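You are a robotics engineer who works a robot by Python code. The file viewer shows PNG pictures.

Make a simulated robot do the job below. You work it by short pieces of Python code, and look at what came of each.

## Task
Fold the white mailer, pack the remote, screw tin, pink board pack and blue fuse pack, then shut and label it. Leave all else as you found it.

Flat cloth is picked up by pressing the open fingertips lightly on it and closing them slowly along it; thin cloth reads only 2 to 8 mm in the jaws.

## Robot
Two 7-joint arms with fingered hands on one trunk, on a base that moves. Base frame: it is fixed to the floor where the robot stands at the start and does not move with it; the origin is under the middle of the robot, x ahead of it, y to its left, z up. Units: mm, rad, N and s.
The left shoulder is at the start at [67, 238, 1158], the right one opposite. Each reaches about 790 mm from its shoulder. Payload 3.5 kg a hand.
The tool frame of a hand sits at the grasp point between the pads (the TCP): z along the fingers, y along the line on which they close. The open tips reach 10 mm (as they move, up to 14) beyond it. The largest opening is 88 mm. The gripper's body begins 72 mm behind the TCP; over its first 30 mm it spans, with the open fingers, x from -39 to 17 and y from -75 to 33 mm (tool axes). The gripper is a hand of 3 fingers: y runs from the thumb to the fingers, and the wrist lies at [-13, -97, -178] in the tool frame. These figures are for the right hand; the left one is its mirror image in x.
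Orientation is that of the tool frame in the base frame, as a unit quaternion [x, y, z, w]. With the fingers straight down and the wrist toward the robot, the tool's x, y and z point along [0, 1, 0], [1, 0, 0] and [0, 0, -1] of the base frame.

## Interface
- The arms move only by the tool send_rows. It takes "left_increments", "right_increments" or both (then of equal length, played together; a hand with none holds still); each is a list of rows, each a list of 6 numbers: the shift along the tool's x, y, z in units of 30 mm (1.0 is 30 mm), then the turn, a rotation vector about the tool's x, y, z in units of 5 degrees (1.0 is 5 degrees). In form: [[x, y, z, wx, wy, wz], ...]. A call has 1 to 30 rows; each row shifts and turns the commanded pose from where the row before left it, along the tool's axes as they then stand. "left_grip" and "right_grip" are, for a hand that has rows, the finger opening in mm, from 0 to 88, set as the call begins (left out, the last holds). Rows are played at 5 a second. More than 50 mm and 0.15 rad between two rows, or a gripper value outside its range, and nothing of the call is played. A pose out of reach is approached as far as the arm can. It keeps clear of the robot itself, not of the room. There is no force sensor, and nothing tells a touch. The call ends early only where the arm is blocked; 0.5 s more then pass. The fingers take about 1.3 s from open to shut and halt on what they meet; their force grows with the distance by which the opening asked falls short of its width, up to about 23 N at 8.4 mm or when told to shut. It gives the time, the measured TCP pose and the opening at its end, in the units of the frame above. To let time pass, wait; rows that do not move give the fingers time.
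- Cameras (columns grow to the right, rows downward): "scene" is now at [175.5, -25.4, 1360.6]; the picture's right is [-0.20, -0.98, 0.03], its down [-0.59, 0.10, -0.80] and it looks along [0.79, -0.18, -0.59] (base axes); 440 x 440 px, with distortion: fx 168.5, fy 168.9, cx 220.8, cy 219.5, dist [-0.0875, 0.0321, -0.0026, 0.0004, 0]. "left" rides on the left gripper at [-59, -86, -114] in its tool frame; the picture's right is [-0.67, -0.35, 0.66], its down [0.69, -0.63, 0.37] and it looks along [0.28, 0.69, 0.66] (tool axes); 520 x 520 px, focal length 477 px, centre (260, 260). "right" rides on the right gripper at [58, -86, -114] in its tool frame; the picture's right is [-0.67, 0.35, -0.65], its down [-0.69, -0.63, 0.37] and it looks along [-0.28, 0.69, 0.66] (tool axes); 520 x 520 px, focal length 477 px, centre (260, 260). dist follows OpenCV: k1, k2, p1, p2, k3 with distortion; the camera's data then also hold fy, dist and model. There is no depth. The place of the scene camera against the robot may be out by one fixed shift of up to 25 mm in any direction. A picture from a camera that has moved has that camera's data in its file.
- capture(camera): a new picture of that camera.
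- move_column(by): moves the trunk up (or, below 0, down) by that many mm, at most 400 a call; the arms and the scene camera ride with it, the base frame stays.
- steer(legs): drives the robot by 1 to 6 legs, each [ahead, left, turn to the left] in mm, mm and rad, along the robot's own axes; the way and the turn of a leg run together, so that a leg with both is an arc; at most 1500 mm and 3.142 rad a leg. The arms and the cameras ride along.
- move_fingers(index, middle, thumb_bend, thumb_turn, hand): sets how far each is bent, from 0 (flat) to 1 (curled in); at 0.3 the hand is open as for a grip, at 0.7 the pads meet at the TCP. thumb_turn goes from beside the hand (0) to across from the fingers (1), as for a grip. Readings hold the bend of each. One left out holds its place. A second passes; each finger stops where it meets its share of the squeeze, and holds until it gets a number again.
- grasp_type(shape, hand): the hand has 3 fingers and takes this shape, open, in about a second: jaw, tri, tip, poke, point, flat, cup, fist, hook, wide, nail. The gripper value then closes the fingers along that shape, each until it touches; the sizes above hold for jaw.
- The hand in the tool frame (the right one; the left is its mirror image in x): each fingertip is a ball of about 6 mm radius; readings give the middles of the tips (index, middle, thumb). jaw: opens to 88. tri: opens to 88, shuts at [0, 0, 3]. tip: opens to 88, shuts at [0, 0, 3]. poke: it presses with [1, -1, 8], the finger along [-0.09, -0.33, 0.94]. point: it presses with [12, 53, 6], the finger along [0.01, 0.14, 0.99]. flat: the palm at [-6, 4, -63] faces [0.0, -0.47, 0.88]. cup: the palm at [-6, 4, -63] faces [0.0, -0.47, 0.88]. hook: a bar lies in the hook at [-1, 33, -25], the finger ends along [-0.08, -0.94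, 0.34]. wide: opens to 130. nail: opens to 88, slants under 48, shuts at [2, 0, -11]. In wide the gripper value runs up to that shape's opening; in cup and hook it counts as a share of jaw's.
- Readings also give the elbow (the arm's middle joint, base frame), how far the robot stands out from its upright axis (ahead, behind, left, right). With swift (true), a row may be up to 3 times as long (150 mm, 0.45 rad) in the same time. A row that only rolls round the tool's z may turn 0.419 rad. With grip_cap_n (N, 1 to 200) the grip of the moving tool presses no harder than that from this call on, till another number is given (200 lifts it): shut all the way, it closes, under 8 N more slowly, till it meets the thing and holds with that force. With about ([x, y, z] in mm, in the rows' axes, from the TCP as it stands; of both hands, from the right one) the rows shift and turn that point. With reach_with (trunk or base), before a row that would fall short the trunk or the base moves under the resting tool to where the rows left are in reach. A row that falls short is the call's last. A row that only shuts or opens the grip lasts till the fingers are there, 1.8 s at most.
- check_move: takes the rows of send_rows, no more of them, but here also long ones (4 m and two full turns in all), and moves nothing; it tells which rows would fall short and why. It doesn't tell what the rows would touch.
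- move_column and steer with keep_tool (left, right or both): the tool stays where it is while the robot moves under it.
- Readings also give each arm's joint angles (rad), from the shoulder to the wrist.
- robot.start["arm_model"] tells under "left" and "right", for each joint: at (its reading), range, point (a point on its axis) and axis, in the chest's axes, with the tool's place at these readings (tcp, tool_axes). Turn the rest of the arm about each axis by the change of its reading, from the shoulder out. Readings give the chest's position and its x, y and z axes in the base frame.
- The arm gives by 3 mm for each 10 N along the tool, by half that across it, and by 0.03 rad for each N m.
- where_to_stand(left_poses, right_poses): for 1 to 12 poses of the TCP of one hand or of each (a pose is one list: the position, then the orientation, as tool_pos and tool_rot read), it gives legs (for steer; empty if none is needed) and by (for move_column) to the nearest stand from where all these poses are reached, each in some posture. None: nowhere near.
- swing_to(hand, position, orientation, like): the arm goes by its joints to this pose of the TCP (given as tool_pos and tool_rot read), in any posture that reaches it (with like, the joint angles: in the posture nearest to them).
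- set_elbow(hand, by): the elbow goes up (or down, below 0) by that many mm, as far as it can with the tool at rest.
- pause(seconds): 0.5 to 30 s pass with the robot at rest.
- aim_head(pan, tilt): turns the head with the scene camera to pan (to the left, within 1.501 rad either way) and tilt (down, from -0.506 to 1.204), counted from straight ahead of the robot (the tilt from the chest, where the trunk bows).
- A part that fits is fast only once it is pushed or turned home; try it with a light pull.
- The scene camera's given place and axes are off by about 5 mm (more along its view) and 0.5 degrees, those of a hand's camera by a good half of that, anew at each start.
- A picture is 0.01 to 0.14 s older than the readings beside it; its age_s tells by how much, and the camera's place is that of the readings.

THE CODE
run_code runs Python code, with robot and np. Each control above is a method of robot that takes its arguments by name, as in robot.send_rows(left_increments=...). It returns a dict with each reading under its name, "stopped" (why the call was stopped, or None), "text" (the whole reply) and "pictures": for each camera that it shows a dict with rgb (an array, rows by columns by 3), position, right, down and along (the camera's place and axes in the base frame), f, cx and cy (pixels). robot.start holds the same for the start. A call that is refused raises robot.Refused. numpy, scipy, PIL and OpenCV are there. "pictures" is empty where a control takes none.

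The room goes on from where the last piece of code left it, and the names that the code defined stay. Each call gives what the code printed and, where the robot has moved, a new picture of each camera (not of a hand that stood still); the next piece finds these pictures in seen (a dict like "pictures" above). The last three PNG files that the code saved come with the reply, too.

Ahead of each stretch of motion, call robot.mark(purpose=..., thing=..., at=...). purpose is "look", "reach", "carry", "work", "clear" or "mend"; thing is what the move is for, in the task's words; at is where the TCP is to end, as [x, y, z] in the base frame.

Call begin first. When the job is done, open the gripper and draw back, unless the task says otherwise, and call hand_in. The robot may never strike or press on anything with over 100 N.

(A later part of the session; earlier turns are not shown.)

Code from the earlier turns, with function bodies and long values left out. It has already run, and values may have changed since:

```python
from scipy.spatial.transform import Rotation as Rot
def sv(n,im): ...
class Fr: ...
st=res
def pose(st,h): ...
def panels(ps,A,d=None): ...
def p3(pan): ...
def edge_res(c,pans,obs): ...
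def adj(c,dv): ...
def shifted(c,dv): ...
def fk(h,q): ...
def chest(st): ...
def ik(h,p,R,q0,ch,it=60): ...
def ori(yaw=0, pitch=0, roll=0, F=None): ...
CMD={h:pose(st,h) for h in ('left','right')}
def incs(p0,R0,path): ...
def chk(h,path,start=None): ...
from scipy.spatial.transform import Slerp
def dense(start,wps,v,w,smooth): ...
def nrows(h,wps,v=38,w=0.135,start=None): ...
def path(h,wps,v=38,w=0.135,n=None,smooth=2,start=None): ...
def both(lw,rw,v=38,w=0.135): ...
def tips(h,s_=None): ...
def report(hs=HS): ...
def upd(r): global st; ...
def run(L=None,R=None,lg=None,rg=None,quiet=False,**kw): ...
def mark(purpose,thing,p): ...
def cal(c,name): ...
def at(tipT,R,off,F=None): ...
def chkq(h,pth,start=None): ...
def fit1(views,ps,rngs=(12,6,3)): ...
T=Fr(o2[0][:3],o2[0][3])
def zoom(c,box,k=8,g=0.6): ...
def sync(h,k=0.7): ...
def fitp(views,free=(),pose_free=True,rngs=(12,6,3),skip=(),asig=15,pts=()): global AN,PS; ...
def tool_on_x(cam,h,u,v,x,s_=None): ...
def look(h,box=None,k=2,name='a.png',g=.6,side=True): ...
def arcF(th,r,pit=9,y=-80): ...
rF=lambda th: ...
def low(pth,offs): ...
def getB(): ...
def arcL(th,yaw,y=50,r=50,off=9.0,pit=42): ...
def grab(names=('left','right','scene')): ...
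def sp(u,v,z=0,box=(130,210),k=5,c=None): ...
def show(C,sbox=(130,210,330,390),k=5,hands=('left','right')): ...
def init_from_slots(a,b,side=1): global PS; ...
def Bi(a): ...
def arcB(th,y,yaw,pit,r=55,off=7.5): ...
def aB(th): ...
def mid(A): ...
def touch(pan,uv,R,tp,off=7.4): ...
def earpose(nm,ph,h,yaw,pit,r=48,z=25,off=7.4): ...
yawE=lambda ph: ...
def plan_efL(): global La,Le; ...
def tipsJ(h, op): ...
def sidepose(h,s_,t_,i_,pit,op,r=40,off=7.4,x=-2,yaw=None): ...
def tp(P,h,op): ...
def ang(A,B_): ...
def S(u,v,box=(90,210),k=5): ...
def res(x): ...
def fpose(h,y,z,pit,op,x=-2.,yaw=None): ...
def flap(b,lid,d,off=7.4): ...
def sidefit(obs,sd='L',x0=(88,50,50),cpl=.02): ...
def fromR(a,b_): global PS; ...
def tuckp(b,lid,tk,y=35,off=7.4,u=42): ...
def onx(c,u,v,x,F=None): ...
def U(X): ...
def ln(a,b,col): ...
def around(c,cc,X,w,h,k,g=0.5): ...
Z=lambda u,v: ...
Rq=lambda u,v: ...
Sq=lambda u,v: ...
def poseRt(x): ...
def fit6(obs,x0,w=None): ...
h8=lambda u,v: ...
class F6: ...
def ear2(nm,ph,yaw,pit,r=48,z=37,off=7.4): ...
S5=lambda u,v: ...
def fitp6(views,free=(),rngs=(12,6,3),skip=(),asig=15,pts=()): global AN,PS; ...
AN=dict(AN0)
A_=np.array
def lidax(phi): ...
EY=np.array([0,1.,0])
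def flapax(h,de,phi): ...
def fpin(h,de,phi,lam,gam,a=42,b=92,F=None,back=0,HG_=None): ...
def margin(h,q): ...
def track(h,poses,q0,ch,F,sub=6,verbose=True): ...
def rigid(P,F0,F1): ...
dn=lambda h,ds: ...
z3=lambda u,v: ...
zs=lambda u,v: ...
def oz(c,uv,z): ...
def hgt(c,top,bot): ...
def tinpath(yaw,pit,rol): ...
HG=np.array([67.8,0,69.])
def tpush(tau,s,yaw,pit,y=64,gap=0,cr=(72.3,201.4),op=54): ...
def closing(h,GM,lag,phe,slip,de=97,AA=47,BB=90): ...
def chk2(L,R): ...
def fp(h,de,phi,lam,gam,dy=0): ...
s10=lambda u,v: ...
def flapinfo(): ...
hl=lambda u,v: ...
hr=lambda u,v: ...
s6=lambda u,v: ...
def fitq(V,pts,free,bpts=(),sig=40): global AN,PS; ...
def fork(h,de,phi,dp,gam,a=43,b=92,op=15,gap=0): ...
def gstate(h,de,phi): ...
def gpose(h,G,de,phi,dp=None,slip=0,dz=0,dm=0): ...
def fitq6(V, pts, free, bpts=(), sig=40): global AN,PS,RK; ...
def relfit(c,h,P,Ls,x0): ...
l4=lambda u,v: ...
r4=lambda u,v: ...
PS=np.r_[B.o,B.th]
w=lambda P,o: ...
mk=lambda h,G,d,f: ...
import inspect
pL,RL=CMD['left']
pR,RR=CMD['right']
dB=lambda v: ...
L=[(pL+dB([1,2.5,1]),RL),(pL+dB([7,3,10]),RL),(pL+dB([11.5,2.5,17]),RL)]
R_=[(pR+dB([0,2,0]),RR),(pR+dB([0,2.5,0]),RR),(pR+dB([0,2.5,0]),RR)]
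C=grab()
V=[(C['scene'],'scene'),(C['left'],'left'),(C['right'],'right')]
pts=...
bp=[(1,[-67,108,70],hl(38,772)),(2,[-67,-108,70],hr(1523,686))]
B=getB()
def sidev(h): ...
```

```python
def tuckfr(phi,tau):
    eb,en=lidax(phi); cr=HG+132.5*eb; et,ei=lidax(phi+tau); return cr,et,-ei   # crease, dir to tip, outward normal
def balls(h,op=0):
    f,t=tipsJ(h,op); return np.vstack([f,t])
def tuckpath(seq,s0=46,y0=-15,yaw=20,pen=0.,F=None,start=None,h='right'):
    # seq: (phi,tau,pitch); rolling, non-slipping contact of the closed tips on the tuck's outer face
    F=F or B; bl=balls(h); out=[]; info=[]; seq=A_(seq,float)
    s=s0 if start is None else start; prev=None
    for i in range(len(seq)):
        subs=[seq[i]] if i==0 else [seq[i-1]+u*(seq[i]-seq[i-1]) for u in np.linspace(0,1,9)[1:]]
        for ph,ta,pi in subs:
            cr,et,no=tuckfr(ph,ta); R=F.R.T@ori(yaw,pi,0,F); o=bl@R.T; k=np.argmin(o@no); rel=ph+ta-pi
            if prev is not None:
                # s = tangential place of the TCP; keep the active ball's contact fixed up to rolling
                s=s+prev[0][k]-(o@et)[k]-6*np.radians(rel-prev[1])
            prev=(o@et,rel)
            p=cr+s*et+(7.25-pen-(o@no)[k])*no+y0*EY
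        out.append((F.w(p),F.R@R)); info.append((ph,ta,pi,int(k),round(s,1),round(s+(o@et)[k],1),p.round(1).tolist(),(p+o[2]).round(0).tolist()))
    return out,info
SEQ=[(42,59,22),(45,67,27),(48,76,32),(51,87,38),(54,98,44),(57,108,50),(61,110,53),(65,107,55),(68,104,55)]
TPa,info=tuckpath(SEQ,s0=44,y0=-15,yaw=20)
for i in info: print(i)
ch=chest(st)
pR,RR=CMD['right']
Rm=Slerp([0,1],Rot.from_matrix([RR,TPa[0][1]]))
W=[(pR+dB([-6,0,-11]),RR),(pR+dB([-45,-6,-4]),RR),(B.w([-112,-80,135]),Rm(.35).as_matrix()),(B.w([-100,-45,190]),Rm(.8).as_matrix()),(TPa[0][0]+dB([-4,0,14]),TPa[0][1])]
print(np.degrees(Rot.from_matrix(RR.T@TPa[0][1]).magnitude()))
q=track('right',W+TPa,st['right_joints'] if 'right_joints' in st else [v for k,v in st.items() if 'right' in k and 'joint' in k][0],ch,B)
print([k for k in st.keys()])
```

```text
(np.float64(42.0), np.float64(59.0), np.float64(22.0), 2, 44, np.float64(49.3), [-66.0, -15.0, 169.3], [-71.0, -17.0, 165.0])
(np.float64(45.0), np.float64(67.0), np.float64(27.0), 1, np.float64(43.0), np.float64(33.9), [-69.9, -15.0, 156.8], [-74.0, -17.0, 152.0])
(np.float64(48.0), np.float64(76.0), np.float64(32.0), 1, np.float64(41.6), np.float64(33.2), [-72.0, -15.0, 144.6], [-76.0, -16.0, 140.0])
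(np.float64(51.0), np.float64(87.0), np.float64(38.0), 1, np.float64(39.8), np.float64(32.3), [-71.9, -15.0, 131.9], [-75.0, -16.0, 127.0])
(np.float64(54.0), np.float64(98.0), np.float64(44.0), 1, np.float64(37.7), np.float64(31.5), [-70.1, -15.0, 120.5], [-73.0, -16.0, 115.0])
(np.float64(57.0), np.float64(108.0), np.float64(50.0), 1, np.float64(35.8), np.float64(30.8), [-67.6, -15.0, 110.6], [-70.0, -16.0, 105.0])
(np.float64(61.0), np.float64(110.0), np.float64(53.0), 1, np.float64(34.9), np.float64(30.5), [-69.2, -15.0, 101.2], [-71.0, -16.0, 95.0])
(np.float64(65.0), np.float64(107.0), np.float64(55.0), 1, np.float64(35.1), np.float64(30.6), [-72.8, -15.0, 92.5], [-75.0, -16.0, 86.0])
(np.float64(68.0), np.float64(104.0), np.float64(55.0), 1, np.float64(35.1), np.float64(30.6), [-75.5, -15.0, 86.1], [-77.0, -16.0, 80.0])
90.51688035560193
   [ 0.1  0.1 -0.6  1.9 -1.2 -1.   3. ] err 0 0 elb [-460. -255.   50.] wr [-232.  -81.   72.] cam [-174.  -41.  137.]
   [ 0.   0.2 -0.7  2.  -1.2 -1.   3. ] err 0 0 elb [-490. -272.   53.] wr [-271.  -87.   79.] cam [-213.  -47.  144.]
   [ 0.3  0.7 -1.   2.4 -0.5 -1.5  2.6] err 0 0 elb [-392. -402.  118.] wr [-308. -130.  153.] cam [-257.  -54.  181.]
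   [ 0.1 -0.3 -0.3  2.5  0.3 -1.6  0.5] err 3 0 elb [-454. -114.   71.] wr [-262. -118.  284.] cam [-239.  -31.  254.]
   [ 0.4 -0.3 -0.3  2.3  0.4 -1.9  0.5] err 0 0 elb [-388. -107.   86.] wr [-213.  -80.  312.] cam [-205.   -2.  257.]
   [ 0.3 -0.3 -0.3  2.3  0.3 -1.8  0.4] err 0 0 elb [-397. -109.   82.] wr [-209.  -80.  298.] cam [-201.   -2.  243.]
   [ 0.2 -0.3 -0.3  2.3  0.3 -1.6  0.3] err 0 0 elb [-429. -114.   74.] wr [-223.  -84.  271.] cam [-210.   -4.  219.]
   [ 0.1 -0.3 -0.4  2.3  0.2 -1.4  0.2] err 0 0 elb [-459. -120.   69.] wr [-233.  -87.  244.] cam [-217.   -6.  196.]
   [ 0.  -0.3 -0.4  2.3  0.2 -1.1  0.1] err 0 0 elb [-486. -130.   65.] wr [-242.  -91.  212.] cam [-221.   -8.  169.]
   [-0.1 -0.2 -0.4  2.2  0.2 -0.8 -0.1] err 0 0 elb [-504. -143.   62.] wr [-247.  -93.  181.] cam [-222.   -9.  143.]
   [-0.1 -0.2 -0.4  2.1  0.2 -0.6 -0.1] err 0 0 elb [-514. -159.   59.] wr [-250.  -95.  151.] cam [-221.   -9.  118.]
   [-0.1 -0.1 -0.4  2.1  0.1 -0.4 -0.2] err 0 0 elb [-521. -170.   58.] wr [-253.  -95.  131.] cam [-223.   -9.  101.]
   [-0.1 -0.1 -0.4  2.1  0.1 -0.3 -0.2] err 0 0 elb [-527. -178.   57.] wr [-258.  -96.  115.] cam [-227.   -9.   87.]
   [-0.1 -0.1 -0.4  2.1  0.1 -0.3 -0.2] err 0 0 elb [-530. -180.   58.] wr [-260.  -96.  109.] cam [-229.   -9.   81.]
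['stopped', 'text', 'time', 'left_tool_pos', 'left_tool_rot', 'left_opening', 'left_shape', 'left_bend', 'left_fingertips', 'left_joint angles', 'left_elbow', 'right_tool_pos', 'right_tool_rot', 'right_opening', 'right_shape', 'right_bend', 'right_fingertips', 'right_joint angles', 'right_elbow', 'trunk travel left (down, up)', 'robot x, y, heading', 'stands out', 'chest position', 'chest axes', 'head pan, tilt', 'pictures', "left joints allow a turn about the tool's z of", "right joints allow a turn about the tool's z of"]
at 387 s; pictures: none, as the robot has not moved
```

```python
def handsph(h,op):
    s=1 if h=='right' else -1; bl=balls(h,op); y=op/2
    S=[(*b,6.5) for b in bl]
    S+=[(5*s,y+13,-20,9),(-9*s,y+13,-20,9),(5*s,y*.7+22,-45,11),(-11*s,y*.7+22,-45,11),(-3*s,y*.3+10,-70,18),(0,-y-12,-20,9),(0,-y*.6-26,-42,13),(0,-40,-65,20),(-8*s,-30,-90,32),(-11*s,-62,-120,45),(-13*s,-97,-178,55),(58*s,-90,-118,27)]
    return A_(S)
def boxdist(p,phi,tau):
    # distance from point (B frame) to box body, lid, tuck
    d=np.maximum(np.abs(p-[0,0,35])-[69.5,110,37],0); db=np.linalg.norm(d)
    eb,en=lidax(phi); r=p-HG; dl=np.linalg.norm([max(-r@eb,r@eb-132.5,0),max(abs(p[1])-98.5,0),max(-r@en,r@en-59,0)])-1.25
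    cr,et,no=tuckfr(phi,tau); r=p-cr; dt=np.linalg.norm([max(-r@et,r@et-63.5,0),max(abs(p[1])-92,0),r@no])-1.25
    return min(db,dl,dt,p[2]+2.5)
def clr(h,P,op,phi,tau,skip=0,F=None):
    F=F or B; S=handsph(h,op)[skip:]; d=[boxdist(F.l(P[0]+P[1]@s[:3]),phi,tau)-s[3] for s in S]; k=int(np.argmin(d)); return round(d[k],1),k+skip
am=robot.start['arm_model']['left']; 
print([ (j['range']) for j in (am['joints'] if 'joints' in am else [])] or am)
res=[]
qL=A_(st['left_joint angles'])
for op in (0,50,88):
  for yaw in (-60,-75,-90):
    for pit in (-10,0,15,30):
      for rol in (0,-10,-20):
        for y in (0,25,50):
            if op>0 and yaw!=-90: continue
            if op>0 and abs(pit)>15: continue
            R=ori(yaw,pit,rol,B); o=balls('left',op)@(B.R.T@R).T
            p=A_([69.5+6.3-o[:,0].min(),y,56-o[:,2].max()+ (0 if op==0 else 6)]); P=(B.w(p),R)
            c=clr('left',P,op,42,59,3)
            if c[0]<3: continue
            q,ep,er,pts_=ik('left',P[0],P[1],A_([.9,.1,-.3,1.0,0,-1,1.0]),ch)
            sh=B.l(pts_[1]); wr=B.l(pts_[5])
            res.append((round(np.linalg.norm(wr-sh)),op,yaw,pit,rol,y,c,round(ep),round(er),q.round(1).tolist()))
for r_ in sorted(res)[:45]: print(r_)
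```

```text
{'at': [1.01631, -0.22951, 0.16808, 1.82666, 0.68173, -2.58204, 1.05523], 'range': [[-1.15192, 2.96706], [-0.40143, 2.56563], [-2.56563, 2.56563], [0.03491, 2.51327], [-2.86234, 2.86234], [-2.86234, 2.86234], [-3.00197, 3.00197]], 'point': [[36.4, 174.5, 0.6], [53.3, 239.1, 9.6], [119.8, 207.5, -42.8], [291.8, 131.1, -142.1], [351.7, 120.3, -67.9], [426.2, 119.5, 111.6], [464.9, 119.4, 72.6]], 'axis': [[0.0007, -0.9557, -0.2943], [0.524, -0.2503, 0.8141], [-0.7354, 0.3492, 0.5807], [-0.3359, -0.9322, 0.1351], [-0.3832, 0.0042, -0.9237], [-0.887, -0.4271, -0.1755], [-0.7047, 0.0009, 0.7095]], 'slides': [False, False, False, False, False, False, False], 'tcp': [546.3, 106.6, -51.4], 'tool_axes': [[0.0, 1.0, -0.0013], [0.9907, 0.0002, 0.1358], [0.1358, -0.0013, -0.9907]]}
(569, 50, -90, 0, 0, 50, (np.float64(4.9), 3), 0, 0, [1.2, 0.3, -0.6, 0.7, 1.9, -1.6, -0.7])
(570, 88, -90, 0, 0, 50, (np.float64(4.0), 3), 0, 0, [1.2, 0.3, -0.6, 0.7, 1.9, -1.6, -0.7])
(574, 50, -90, 0, 0, 25, (np.float64(4.9), 3), 0, 0, [1.3, 0.2, -0.6, 0.7, 1.8, -1.6, -0.7])
(574, 88, -90, 0, 0, 25, (np.float64(4.0), 3), 0, 0, [1.3, 0.2, -0.6, 0.7, 1.8, -1.6, -0.7])
(580, 50, -90, 0, 0, 0, (np.float64(4.9), 3), 0, 0, [1.3, 0.2, -0.6, 0.6, 1.8, -1.5, -0.7])
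(580, 88, -90, 0, 0, 0, (np.float64(4.0), 3), 0, 0, [1.3, 0.2, -0.6, 0.6, 1.8, -1.5, -0.7])
(584, 0, -75, -10, -10, 50, (np.float64(3.9), 8), 0, 0, [1.3, 0.2, -0.4, 0.5, 1.6, -1.7, -0.4])
(585, 0, -90, 0, -20, 25, (np.float64(6.1), 3), 37, 4, [1.5, 0.1, -0.3, 0.2, 1.8, -1.8, -0.7])
(585, 0, -90, 15, -20, 50, (np.float64(6.5), 3), 39, 3, [1.4, 0.2, -0.5, 0.1, 2.3, -1.9, -0.9])
(586, 0, -60, -10, -20, 50, (np.float64(3.9), 8), 0, 0, [1.3, 0.2, -0.3, 0.4, 1.5, -1.7, -0.2])
(586, 50, -90, 15, -20, 50, (np.float64(9.9), 8), 39, 3, [1.4, 0.2, -0.6, 0.1, 2.4, -1.9, -0.9])
(588, 0, -90, 30, -10, 0, (np.float64(3.4), 3), 24, 2, [1.4, 0.1, -0.7, 0.1, 2.6, -1.7, -1.2])
(588, 0, -90, 30, -10, 25, (np.float64(3.4), 3), 22, 2, [1.4, 0.2, -0.7, 0.1, 2.7, -1.7, -1.2])
(588, 0, -90, 30, -10, 50, (np.float64(3.4), 3), 20, 2, [1.4, 0.2, -0.7, 0.1, 2.7, -1.8, -1.2])
(588, 0, -75, -10, -20, 25, (np.float64(6.6), 8), 19, 2, [1.5, 0.1, -0.2, 0.1, 1.6, -1.7, -0.5])
(589, 0, -90, -10, -20, 0, (np.float64(5.2), 3), 40, 5, [1.4, 0.0, -0.1, 0.4, 1.4, -1.9, -0.4])
(589, 0, -90, -10, -20, 50, (np.float64(5.2), 3), 40, 9, [1.5, 0.1, -0.5, 0.2, 1.9, -1.8, -0.6])
(589, 0, -90, 0, -20, 50, (np.float64(6.1), 3), 36, 7, [1.4, 0.2, -0.5, 0.2, 2.0, -1.8, -0.7])
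(589, 0, -90, 0, -10, 0, (np.float64(3.0), 3), 23, 4, [1.5, 0.1, -0.5, 0.1, 1.9, -1.6, -0.9])
(589, 0, -90, 0, -10, 25, (np.float64(3.0), 3), 11, 1, [1.4, 0.1, -0.5, 0.2, 1.9, -1.7, -0.8])
(589, 0, -90, 0, -10, 50, (np.float64(3.0), 3), 9, 1, [1.5, 0.1, -0.6, 0.1, 2.0, -1.7, -0.9])
(589, 0, -90, 15, -20, 0, (np.float64(6.5), 3), 53, 6, [1.4, 0.2, -0.8, 0.2, 2.5, -1.7, -0.9])
(589, 0, -90, 15, -10, 0, (np.float64(3.7), 3), 16, 2, [1.5, 0.1, -0.6, 0.1, 2.2, -1.6, -1.1])
(589, 0, -90, 15, -10, 25, (np.float64(3.7), 3), 42, 7, [1.4, 0.2, -0.6, 0.1, 2.3, -1.7, -1.0])
(589, 0, -75, -10, -20, 50, (np.float64(6.6), 8), 23, 6, [1.5, 0.1, -0.3, 0.1, 1.6, -1.7, -0.5])
(589, 0, -75, -10, -10, 25, (np.float64(3.9), 8), 0, 0, [1.4, 0.1, -0.4, 0.3, 1.6, -1.6, -0.5])
(589, 0, -75, 0, -20, 0, (np.float64(5.2), 8), 24, 5, [1.5, 0.1, -0.3, 0.1, 1.8, -1.6, -0.6])
(589, 0, -75, 0, -20, 25, (np.float64(5.2), 8), 25, 5, [1.5, 0.1, -0.4, 0.1, 1.8, -1.6, -0.6])
(589, 50, -90, -10, -20, 0, (np.float64(5.2), 3), 40, 5, [1.4, 0.0, -0.1, 0.4, 1.4, -1.9, -0.4])
(589, 50, -90, -10, -20, 25, (np.float64(5.2), 3), 34, 6, [1.5, 0.1, -0.6, 0.2, 1.9, -1.8, -0.6])
(589, 50, -90, -10, -20, 50, (np.float64(5.2), 3), 39, 9, [1.5, 0.1, -0.5, 0.2, 1.9, -1.8, -0.6])
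(589, 50, -90, 0, -20, 50, (np.float64(9.7), 3), 32, 6, [1.4, 0.2, -0.5, 0.2, 2.0, -1.9, -0.7])
(589, 50, -90, 0, -10, 0, (np.float64(7.6), 3), 26, 5, [1.5, 0.1, -0.5, 0.1, 1.9, -1.6, -0.8])
(589, 50, -90, 0, -10, 25, (np.float64(7.6), 3), 10, 1, [1.5, 0.1, -0.6, 0.2, 2.0, -1.7, -0.8])
(589, 50, -90, 15, -20, 0, (np.float64(9.9), 8), 53, 6, [1.4, 0.2, -0.8, 0.2, 2.5, -1.7, -0.9])
(589, 50, -90, 15, -20, 25, (np.float64(9.9), 8), 39, 3, [1.3, 0.2, -0.4, 0.4, 2.1, -1.8, -0.7])
(589, 50, -90, 15, -10, 0, (np.float64(6.1), 8), 16, 2, [1.5, 0.1, -0.6, 0.1, 2.2, -1.6, -1.1])
(589, 50, -90, 15, -10, 25, (np.float64(6.1), 8), 41, 7, [1.4, 0.2, -0.6, 0.1, 2.3, -1.7, -1.0])
(589, 50, -90, 15, -10, 50, (np.float64(6.1), 8), 30, 5, [1.4, 0.2, -0.6, 0.1, 2.3, -1.7, -1.1])
(589, 88, -90, -10, -20, 0, (np.float64(4.8), 3), 40, 5, [1.4, 0.0, -0.1, 0.4, 1.4, -1.9, -0.4])
(589, 88, -90, -10, -20, 50, (np.float64(4.8), 3), 42, 9, [1.5, 0.1, -0.5, 0.2, 1.9, -1.8, -0.6])
(589, 88, -90, 0, -20, 50, (np.float64(8.8), 3), 32, 6, [1.4, 0.2, -0.5, 0.2, 2.0, -1.8, -0.7])
(589, 88, -90, 0, -10, 0, (np.float64(6.7), 3), 26, 5, [1.5, 0.1, -0.5, 0.1, 1.9, -1.6, -0.8])
(589, 88, -90, 0, -10, 25, (np.float64(6.7), 3), 10, 1, [1.5, 0.1, -0.6, 0.2, 2.0, -1.7, -0.8])
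(589, 88, -90, 15, -20, 0, (np.float64(9.5), 8), 56, 7, [1.4, 0.2, -0.9, 0.2, 2.5, -1.7, -0.9])
at 387 s; pictures: none, as the robot has not moved
```

```python
pL,RL=CMD['left']; pR,RR=CMD['right']
mark('work','white mailer lid',pL)
r=run([(pL,RL)],None,lg=0,grip_cap_n=5)
def rotH(p,d):
    v=B.l(p)-HG; a=np.radians(d); return B.w(HG+A_([v[0]*np.cos(a)-v[2]*np.sin(a),v[1],v[0]*np.sin(a)+v[2]*np.cos(a)]))
cL=pL+RL@A_([0,0,3.]); iR=pR+RR@A_([5,19,3.])
ds=[3,7.5,12,15.5]
L=[(pL+rotH(cL,d)-cL+dB([0,-1.5,0]),RL) for d in ds]
R_=[(pR+rotH(iR,min(d,9))-iR+dB([0,-max(0,d-7)*.8,0]),RR) for d in ds]
print([B.l(p).round(1) for p,_ in L],[B.l(p).round(1) for p,_ in R_])
print(chk2(L,R_))
C=grab(); show(C,(110,200,290,350),6)
```

```text
t 389.3
left T [ -3.   80.3 125.3] err [-0.1 -1.9 -3.3] [ 0.2  0.2 -0.1] open 9.5 wide [0.6, 0.64, 0.73, 1.0] 
   tips [[-4.9, 17.4, 2.6], [8.9, 13.0, 3.0], [0.8, -2.7, 2.1]] -> [[5.4, 94.4, 133.4], [4.2, 93.3, 119.0], [-1.9, 77.3, 123.8]] 
   q [0.22, 0.07, -0.65, 1.86, -1.01, -1.23, 2.94] elbow [-413.9  238.    51.3]
[array([-15.7,  95.3, 124.4]), array([-19.7,  95.3, 117.9]), array([-23.3,  95.3, 111.1]), array([-25.7,  95.3, 105.7])] [array([-27.2, -83.9, 104.4]), array([-30.5, -84.3,  97.7]), array([-31.5, -87.9,  95.3]), array([-31.5, -90.7,  95.3])]
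every row is in reach
left fingertips at the last pose, as now bent (base frame): [[806.0, 370.0, 913.0], [805.0, 371.0, 898.0], [794.0, 357.0, 904.0]]
right fingertips at the last pose, as now bent (base frame): [[742.0, 170.0, 909.0], [740.0, 169.0, 894.0], [735.0, 206.0, 892.0]]
at 390 s; pictures: scene, left, s.png, h.png
```

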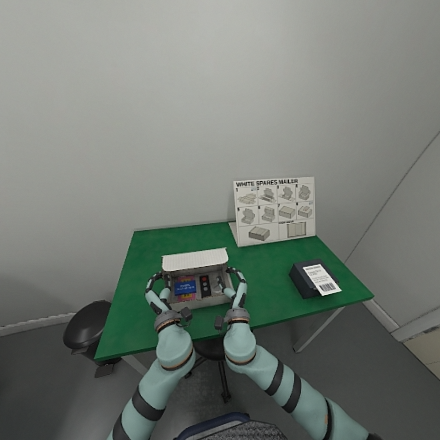

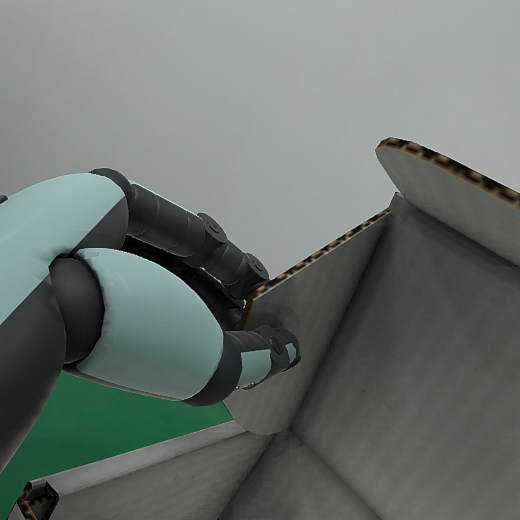

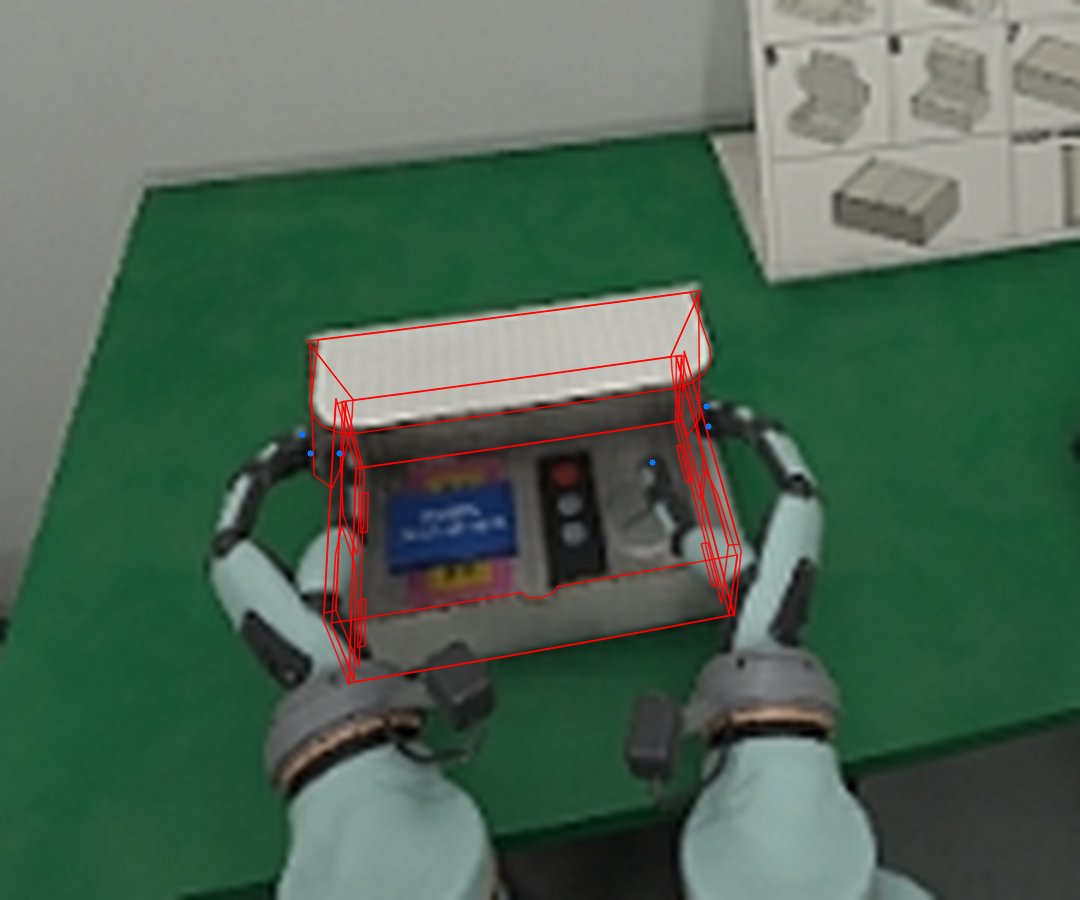

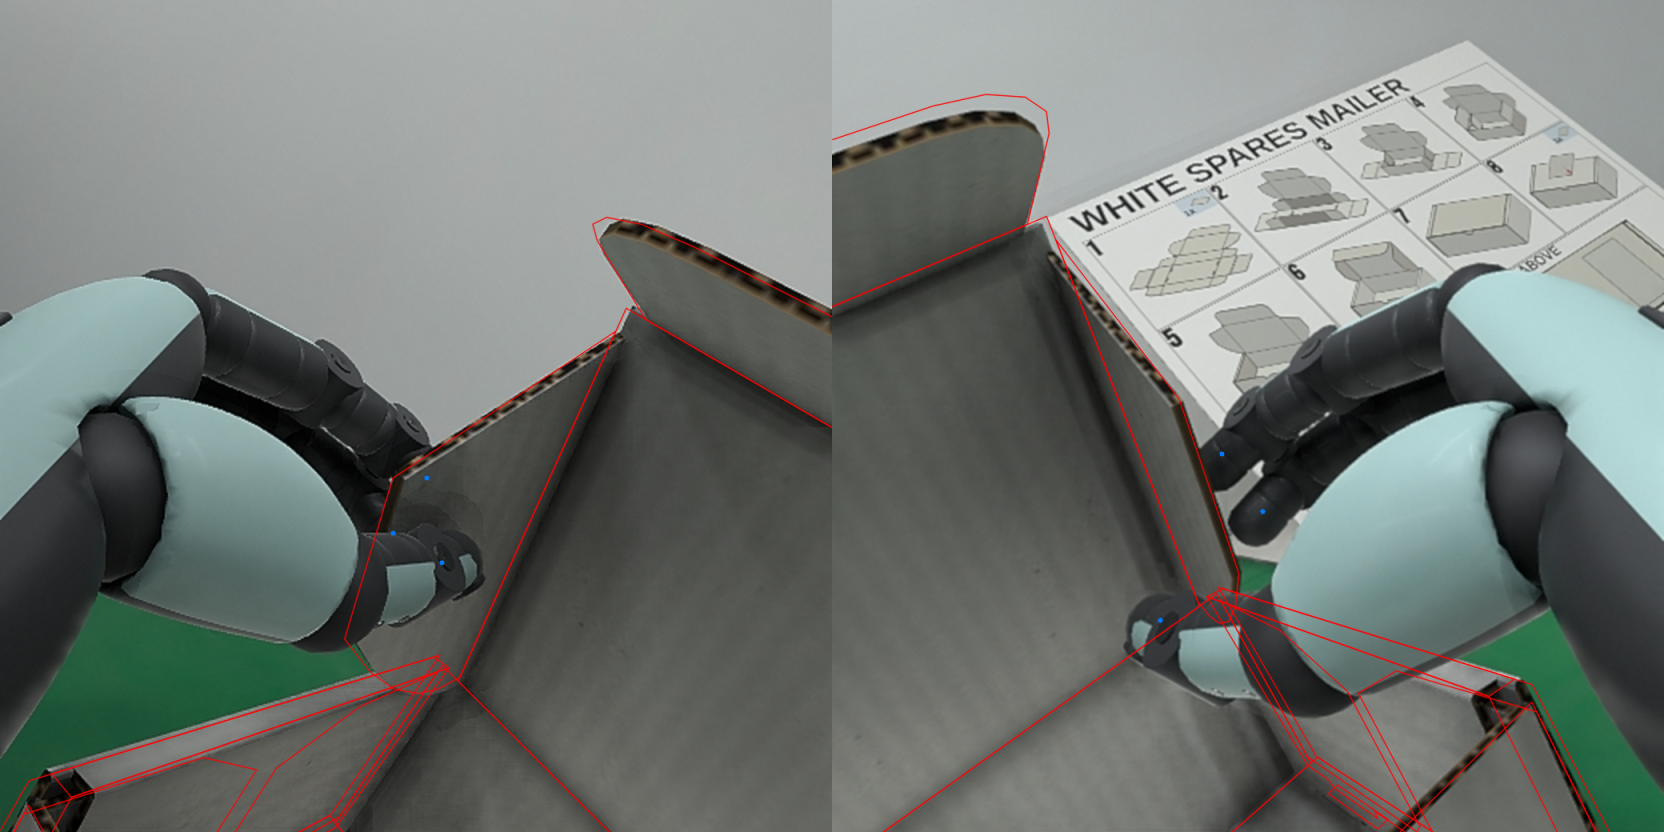

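```python
ds=[1.5,6,11.5,16]; yy=[-4,-6,-6,-5]
L=[(pL+rotH(cL,d)-cL+dB([0,y,0]),RL) for d,y in zip(ds,yy)]
R_=[(pR+rotH(iR,min(d,8))-iR+dB([0,-max(0,d-9)*1.0,0]),RR) for d in ds]
print(chk2(L,R_))
mark('work','white mailer lid',L[-1][0])
r=run(L,R_)
C=grab(); V=[(C['scene'],'scene'),(C['left'],'left'),(C['right'],'right')]
AN.update(lid=40,dL=92,dR=89)
show(C,(110,200,290,350),6)
```

```text
every row is in reach
left fingertips at the last pose, as now bent (base frame): [[804.0, 366.0, 912.0], [803.0, 368.0, 898.0], [793.0, 356.0, 904.0]]
right fingertips at the last pose, as now bent (base frame): [[743.0, 170.0, 910.0], [741.0, 169.0, 896.0], [735.0, 205.0, 893.0]]
t 390.9
left T [-15.   75.2 102.3] err [ 1.2 -2.  -2.6] [ 0.2  0.2 -0.1] open 8.7 wide [0.62, 0.64, 0.72, 1.0] 
   tips [[-5.4, 14.9, 2.9], [9.8, 12.8, 3.5], [-0.6, -1.4, 1.3]] -> [[-7.2, 86.8, 110.4], [-7.5, 88.0, 95.1], [-14.2, 73.4, 102.5]] 
   q [0.15, 0.05, -0.66, 1.82, -1.12, -1.19, 3.02] elbow [-431.8  232.1   48.6]
right T [ -21.7 -104.1   95.6] err [-1.2  1.4 -1.3] [0.  0.1 0.1] open 25.5 wide [0.56, 0.59, 0.6, 1.0] 
   tips [[5.2, 21.9, 2.7], [-9.0, 18.4, 2.7], [0.6, -18.3, 3.5]] -> [[-10.0, -119.9, 106.9], [-10.7, -121.3, 92.3], [-26.6, -86.8, 90.4]] 
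   q [0.15, 0.26, -0.69, 1.89, -1.09, -1.1, 3.02] elbow [-436.7 -299.2   53.3]
at 391 s; pictures: scene, right, left, s.png, h.png
```

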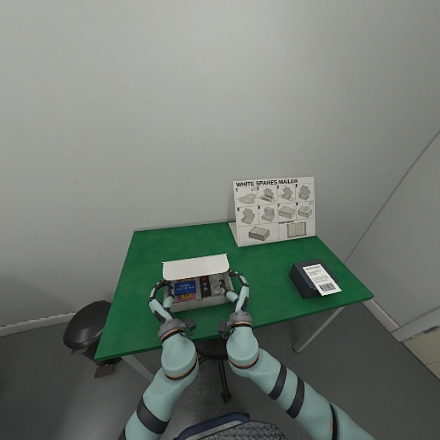

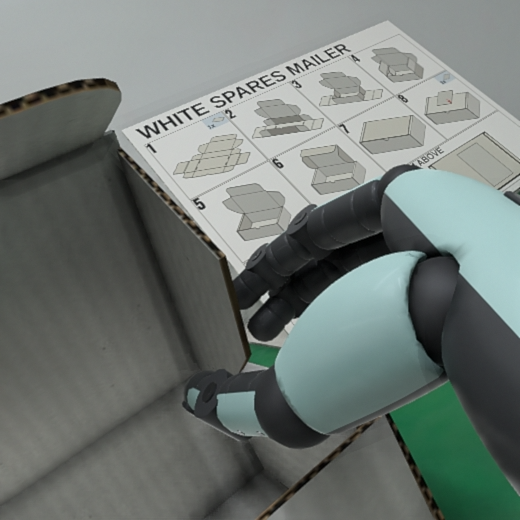

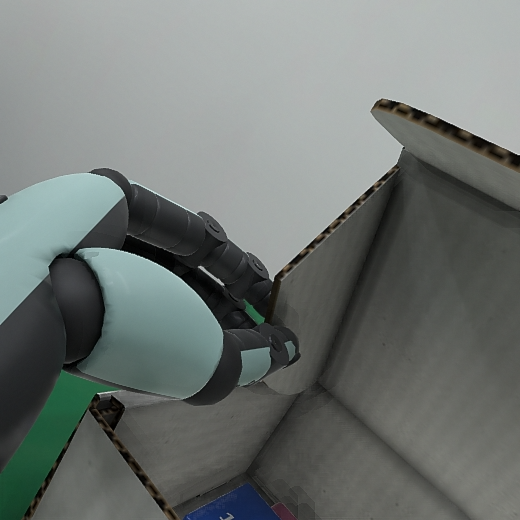

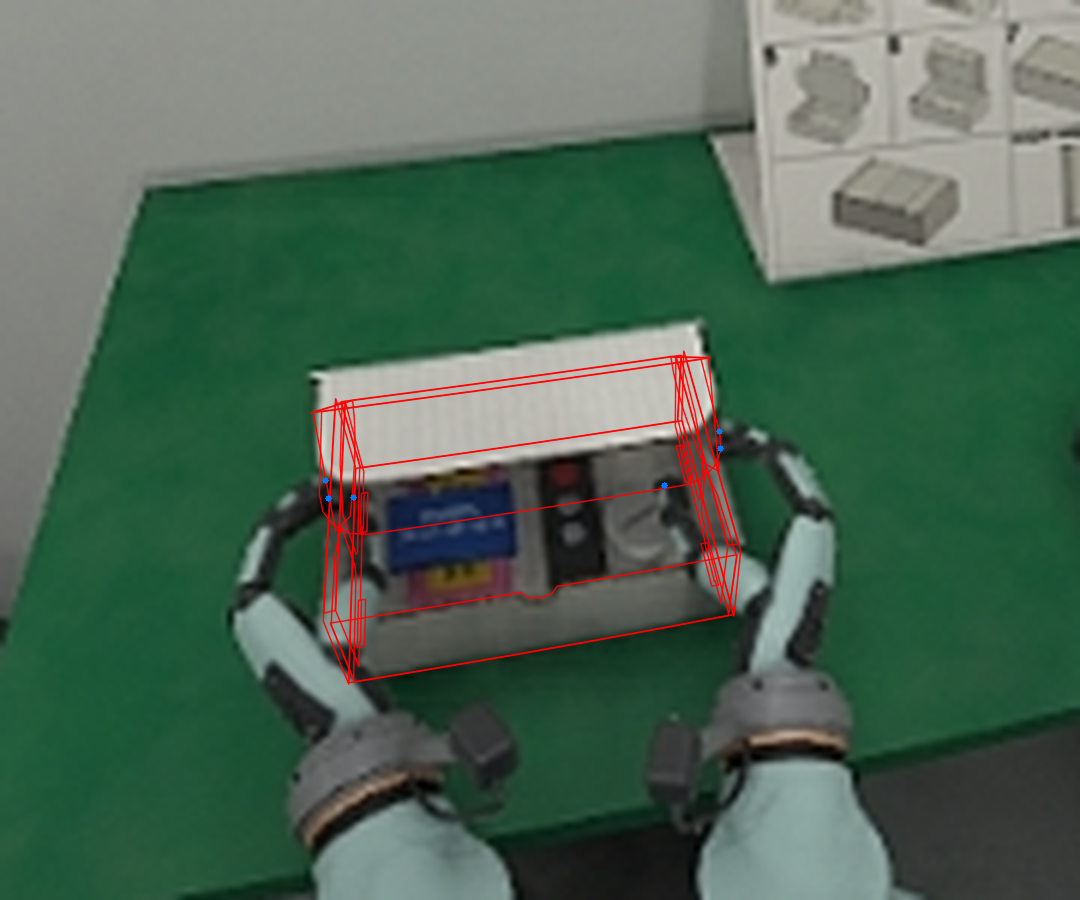

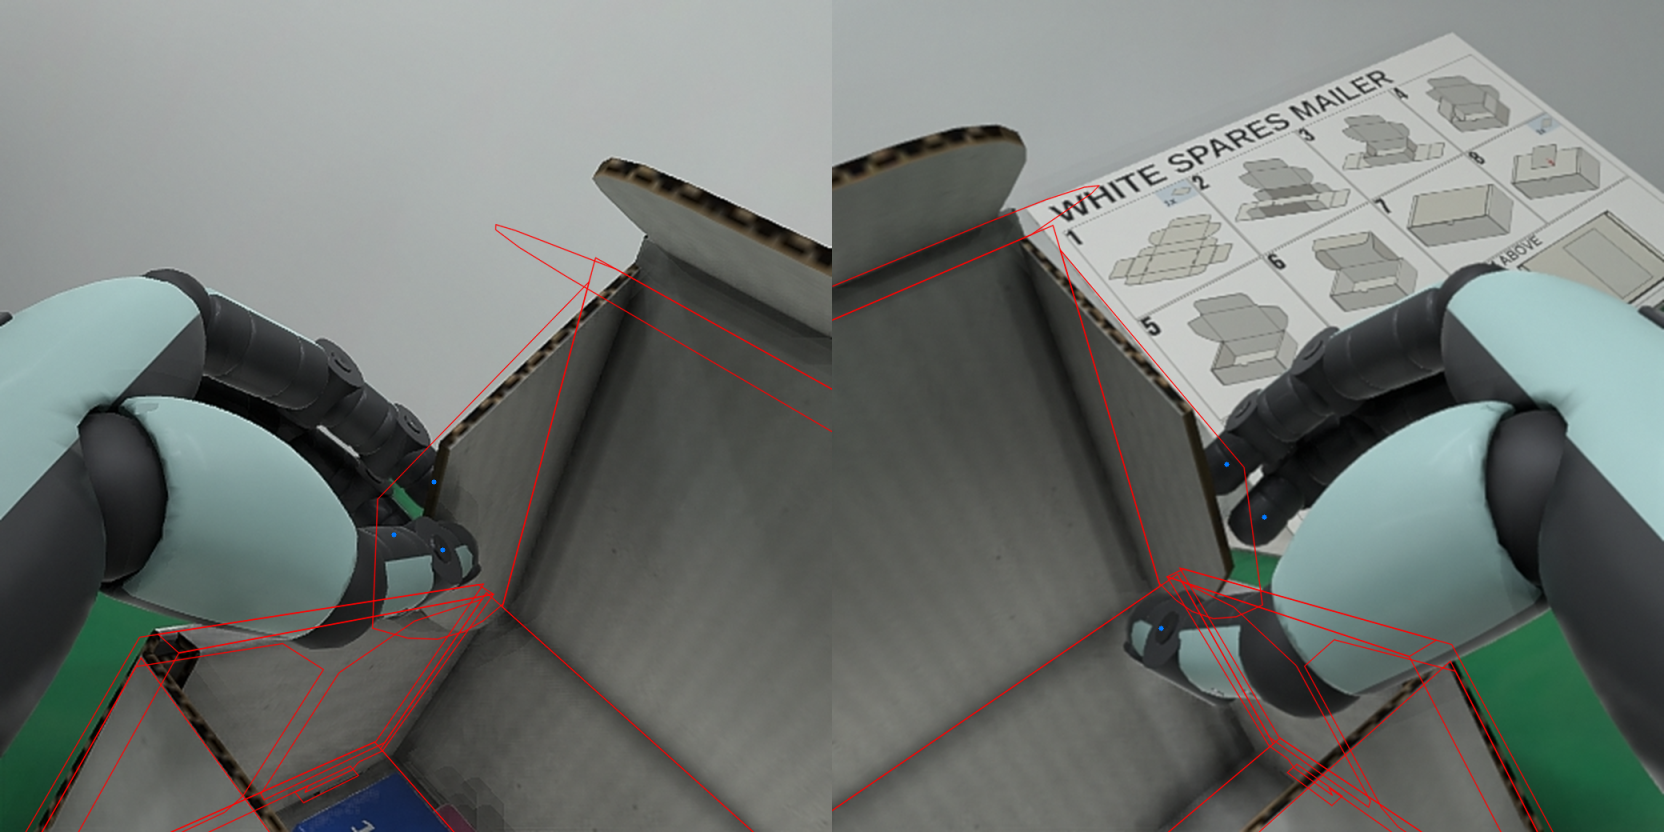

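```python
pts=[(1,'lid',2,hl(645,235)),(2,'lid',1,hr(1010,207)),(0,'lid',2,s6(313,372)),(0,'lid',1,s6(703,320)),
     (1,'dL',6,hl(443,444)),(2,'dR',6,hr(1190,413)),(2,'dR',5,hr(1228,575)),(1,'dL',7,hl(637,268)),(2,'dR',7,hr(1023,240)),
     (1,'tuck',7,hl(612,162)),(2,'tuck',4,hr(1003,129))]
bp=[(1,[-67,108,70],hl(157,634))]
AN['lid']=33
fitq(V,pts,['lid','dL','dR','tuck'],bp)
B=getB()
print(sidev('left')); print(sidev('right'))
for h in ('left','right'): print([B.l(T.w(t)).round(1) for t in tips(h)] if False else np.round([B.l(pose(st,h)[0]+pose(st,h)[1]@A_(t)) for t in st[h+'_fingertips']],1))
show(C,(110,200,290,350),6)
sv('z.png',np.hstack([np.array(zoom(C['left'],(170,260,370,460),4)),np.array(zoom(C['right'],(150,260,350,460),4))]))
```

```text
[[-0.9, 0.2], [1.7, -0.0], [-1.2, 1.1], [0.2, 0.3], [-0.4, 0.6], [-0.9, -0.4], [0.0, -1.2], [-1.2, -1.8], [0.8, -2.0], [3.2, 2.5], [-6.4, 0.2], [0.1, -0.3]]
pose [ 11.9 -14.4   0. ] yaw 0.71 {'lid': 33.0, 'dL': 93.6, 'dR': 90.7, 'tuck': 59.2}
[[66.6, 97.2, 70.6], [57.5, 96.6, 66.2], [46.2, 96.0, 65.1], [28.7, 95.2, 67.7], [8.4, 94.3, 74.4], [-14.1, 93.5, 84.4], [-40.5, 93.5, 123.0], [-3.8, 97.2, 173.6]]
[[66.6, -97.2, 70.6], [57.5, -97.1, 66.2], [46.1, -97.0, 65.1], [28.6, -96.8, 67.6], [8.3, -96.6, 74.4], [-14.2, -96.5, 84.4], [-40.6, -96.5, 122.9], [-3.8, -97.2, 173.6]]
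[[-17.8 101.4 110.4]
 [-18.  102.6  95.1]
 [-25.   88.1 102.5]]
[[ -23.1 -105.2  106.9]
 [ -23.9 -106.6   92.3]
 [ -39.3  -72.    90.4]]
at 391 s; pictures: s.png, h.png, z.png
```

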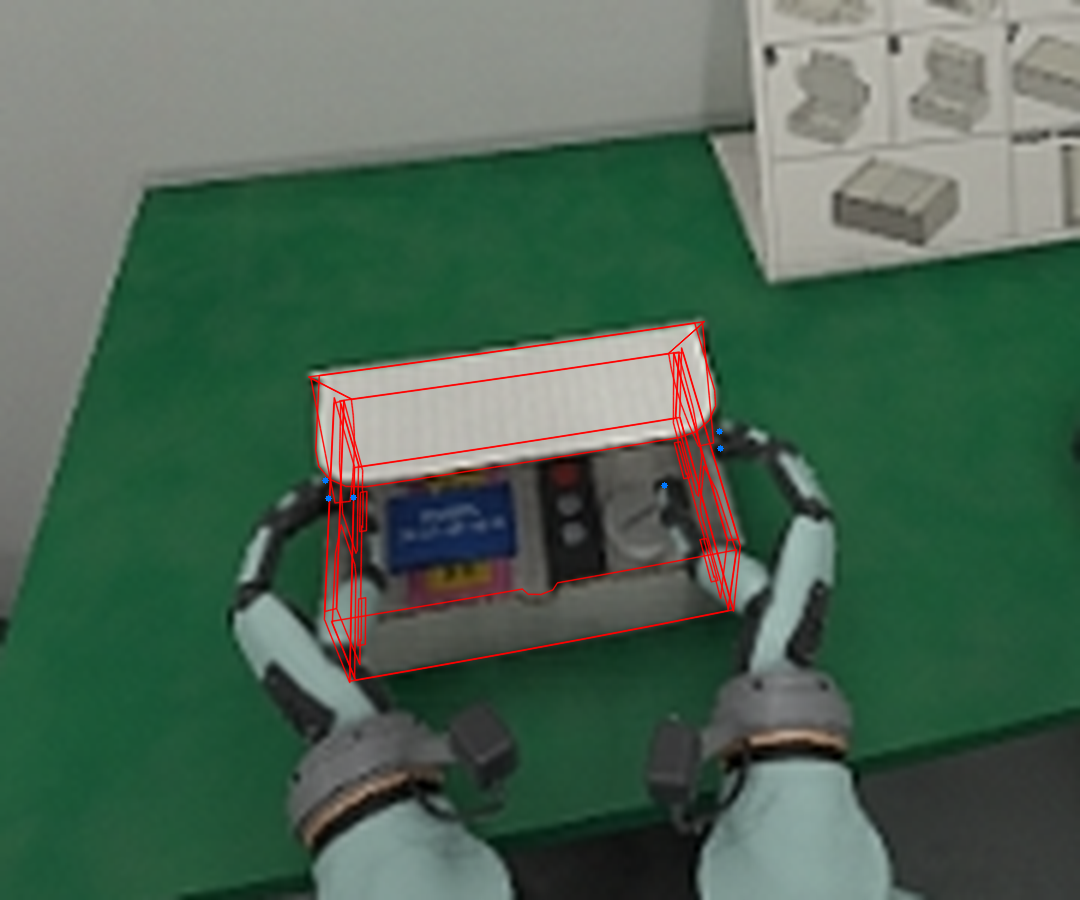

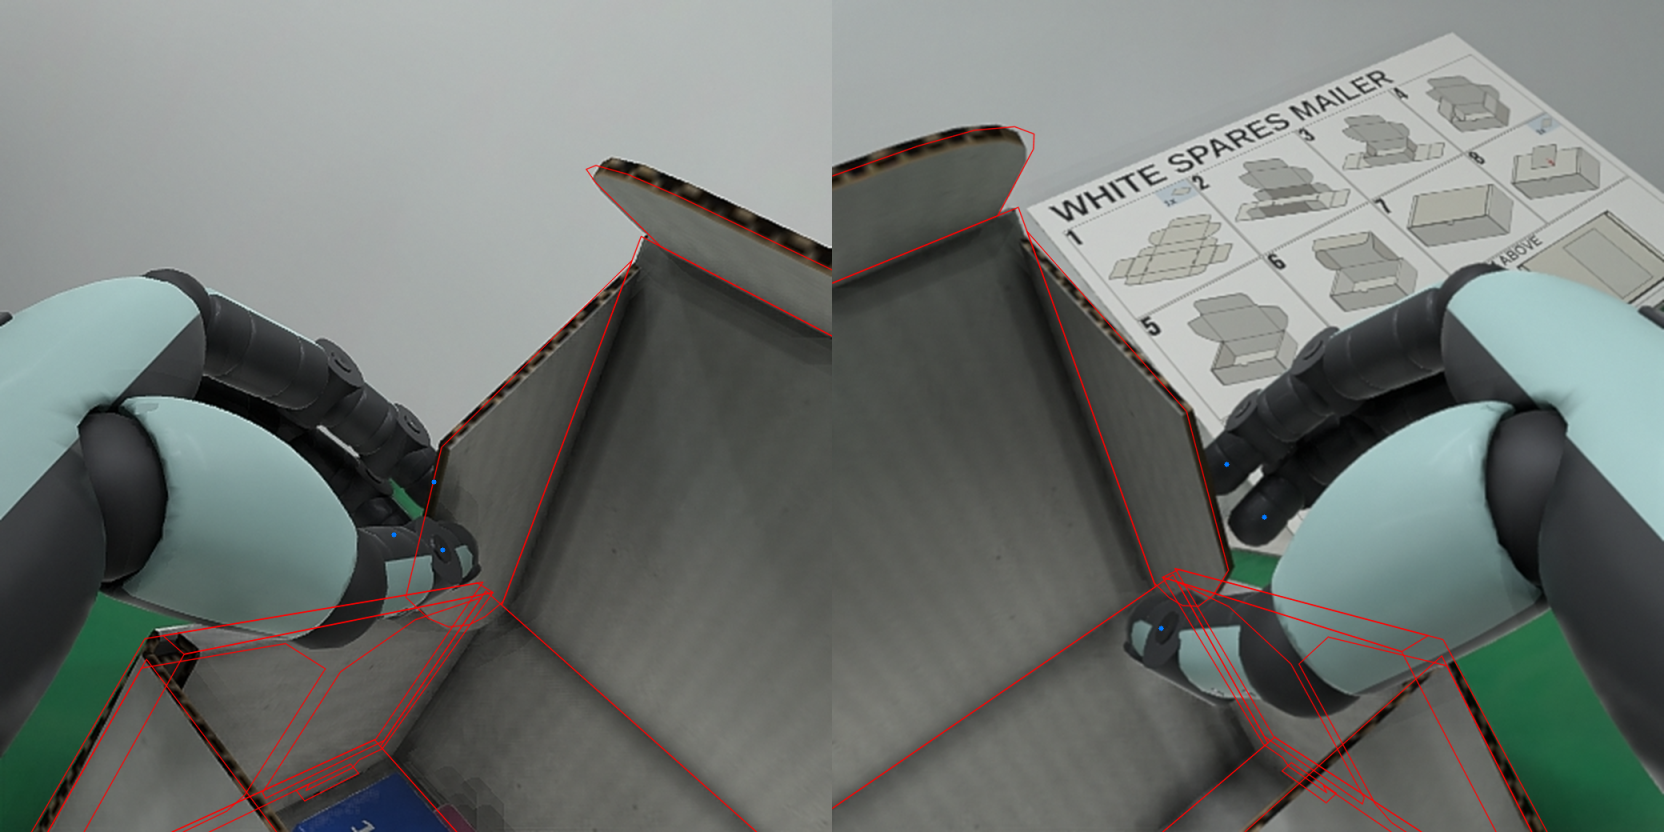

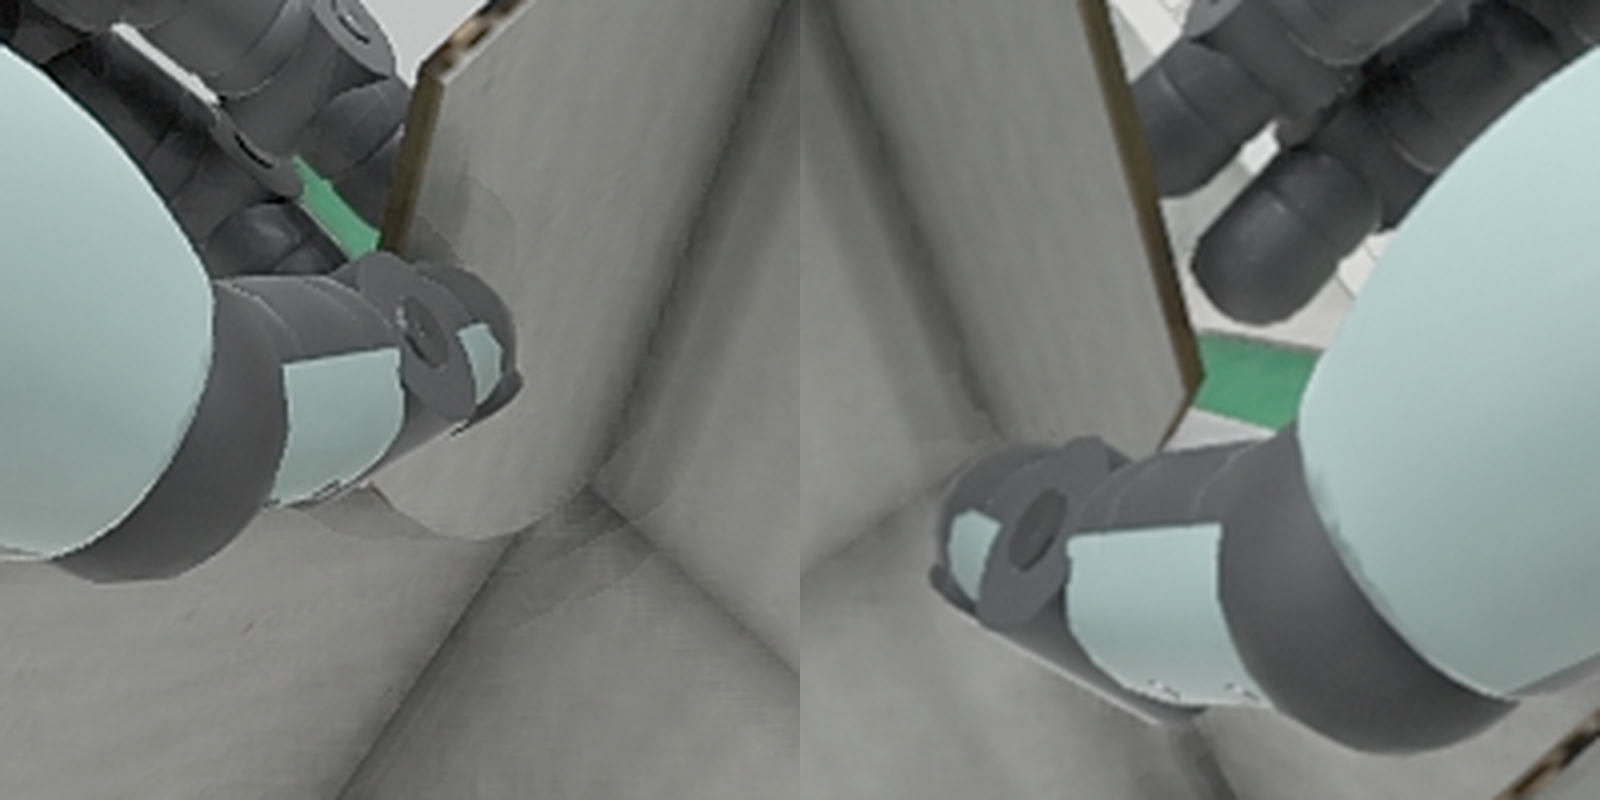

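```python
SEQ=[(34.3,59.2,20),(38,60.5,22),(42,63,24),(45,68,28),(48,76,32),(51,87,38),(54,98,44),(57,108,50),(61,110,53),(65,107,55),(68,104,55)]
TPa,info=tuckpath(SEQ,s0=49,y0=-5,yaw=22)
for i in info: print([float(x) if not isinstance(x,list) else x for x in i])
pR,RR=CMD['right']; print(B.l(pR))
Rm=Slerp([0,1],Rot.from_matrix([RR,TPa[0][1]]))
W=[(pR+dB([-30,-4,5]),RR),(B.w([-108,-88,135]),Rm(.25).as_matrix()),(B.w([-102,-55,198]),Rm(.75).as_matrix()),(TPa[0][0]+dB([-3,0,10]),TPa[0][1])]
R_=path('right',W)
def handgap(PL,opL,PR,opR):
    a=handsph('left',opL); b=handsph('right',opR); pa=a[:,:3]@PL[1].T+PL[0]; pb=b[:,:3]@PR[1].T+PR[0]
    d=np.linalg.norm(pa[:,None]-pb[None],axis=2)-a[:,3][:,None]-b[:,3][None]; return round(d.min())
for i,P in enumerate(R_): print(B.l(P[0]).round(0),clr('right',P,max(0,26-13*i),34.3,59.2),handgap(CMD['left'],3,P,10))
print(chk('right',R_))
```

```text
[34.3, 59.2, 20.0, 2.0, 49.0, 53.9, [-56.4, -5.0, 186.4], [-61.0, -7.0, 182.0]]
[38.0, 60.5, 22.0, 2.0, 48.5, 53.6, [-63.3, -5.0, 176.8], [-68.0, -7.0, 173.0]]
[42.0, 63.0, 24.0, 1.0, 47.8, 38.2, [-69.6, -5.0, 165.0], [-74.0, -7.0, 161.0]]
[45.0, 68.0, 28.0, 1.0, 47.0, 37.8, [-73.5, -5.0, 154.6], [-78.0, -7.0, 150.0]]
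[48.0, 76.0, 32.0, 1.0, 45.6, 37.1, [-75.4, -5.0, 142.4], [-79.0, -7.0, 137.0]]
[51.0, 87.0, 38.0, 1.0, 43.8, 36.2, [-74.7, -5.0, 129.0], [-78.0, -6.0, 124.0]]
[54.0, 98.0, 44.0, 1.0, 41.7, 35.4, [-72.1, -5.0, 117.0], [-75.0, -6.0, 111.0]]
[57.0, 108.0, 50.0, 1.0, 39.7, 34.7, [-68.8, -5.0, 106.9], [-71.0, -6.0, 101.0]]
[61.0, 110.0, 53.0, 1.0, 38.8, 34.3, [-70.0, -5.0, 97.4], [-72.0, -6.0, 91.0]]
[65.0, 107.0, 55.0, 1.0, 39.0, 34.4, [-73.5, -5.0, 88.6], [-75.0, -6.0, 82.0]]
[68.0, 104.0, 55.0, 1.0, 39.0, 34.4, [-76.3, -5.0, 82.3], [-78.0, -6.0, 76.0]]
[-33.5 -90.7  96.9]
[-52. -93. 101.] (np.float64(1.6), 0) 37
[-75. -93. 110.] (np.float64(15.6), 0) 50
[-90. -91. 121.] (np.float64(25.9), 0) 60
[-102.  -88.  132.] (np.float64(33.5), 0) 71
[-107.  -84.  143.] (np.float64(33.0), 0) 80
[-106.  -79.  153.] (np.float64(26.7), 0) 83
[-105.  -73.  163.] (np.float64(22.2), 0) 83
[-104.  -68.  174.] (np.float64(18.6), 1) 83
[-103.  -62.  184.] (np.float64(17.9), 1) 82
[-101.  -56.  193.] (np.float64(19.6), 1) 81
[-93. -44. 197.] (np.float64(17.0), 1) 79
[-79. -28. 197.] (np.float64(13.3), 1) 77
[-65. -12. 197.] (np.float64(10.1), 2) 76
[-59.  -5. 196.] (np.float64(9.7), 2) 77
right hand would fall short: row 9, 10 (row 9: joint 4 at its end (1 is at the shoulder); short by 10.0 mm and 0.105 rad; another posture of the arm reaches the last pose; with reach_with the robot looks for a place from which the rows are in reach)
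right fingertips at the last pose, as now bent (base frame): [[754.0, 285.0, 1003.0], [753.0, 270.0, 1002.0], [719.0, 276.0, 990.0]]
at 391 s; pictures: scene
```

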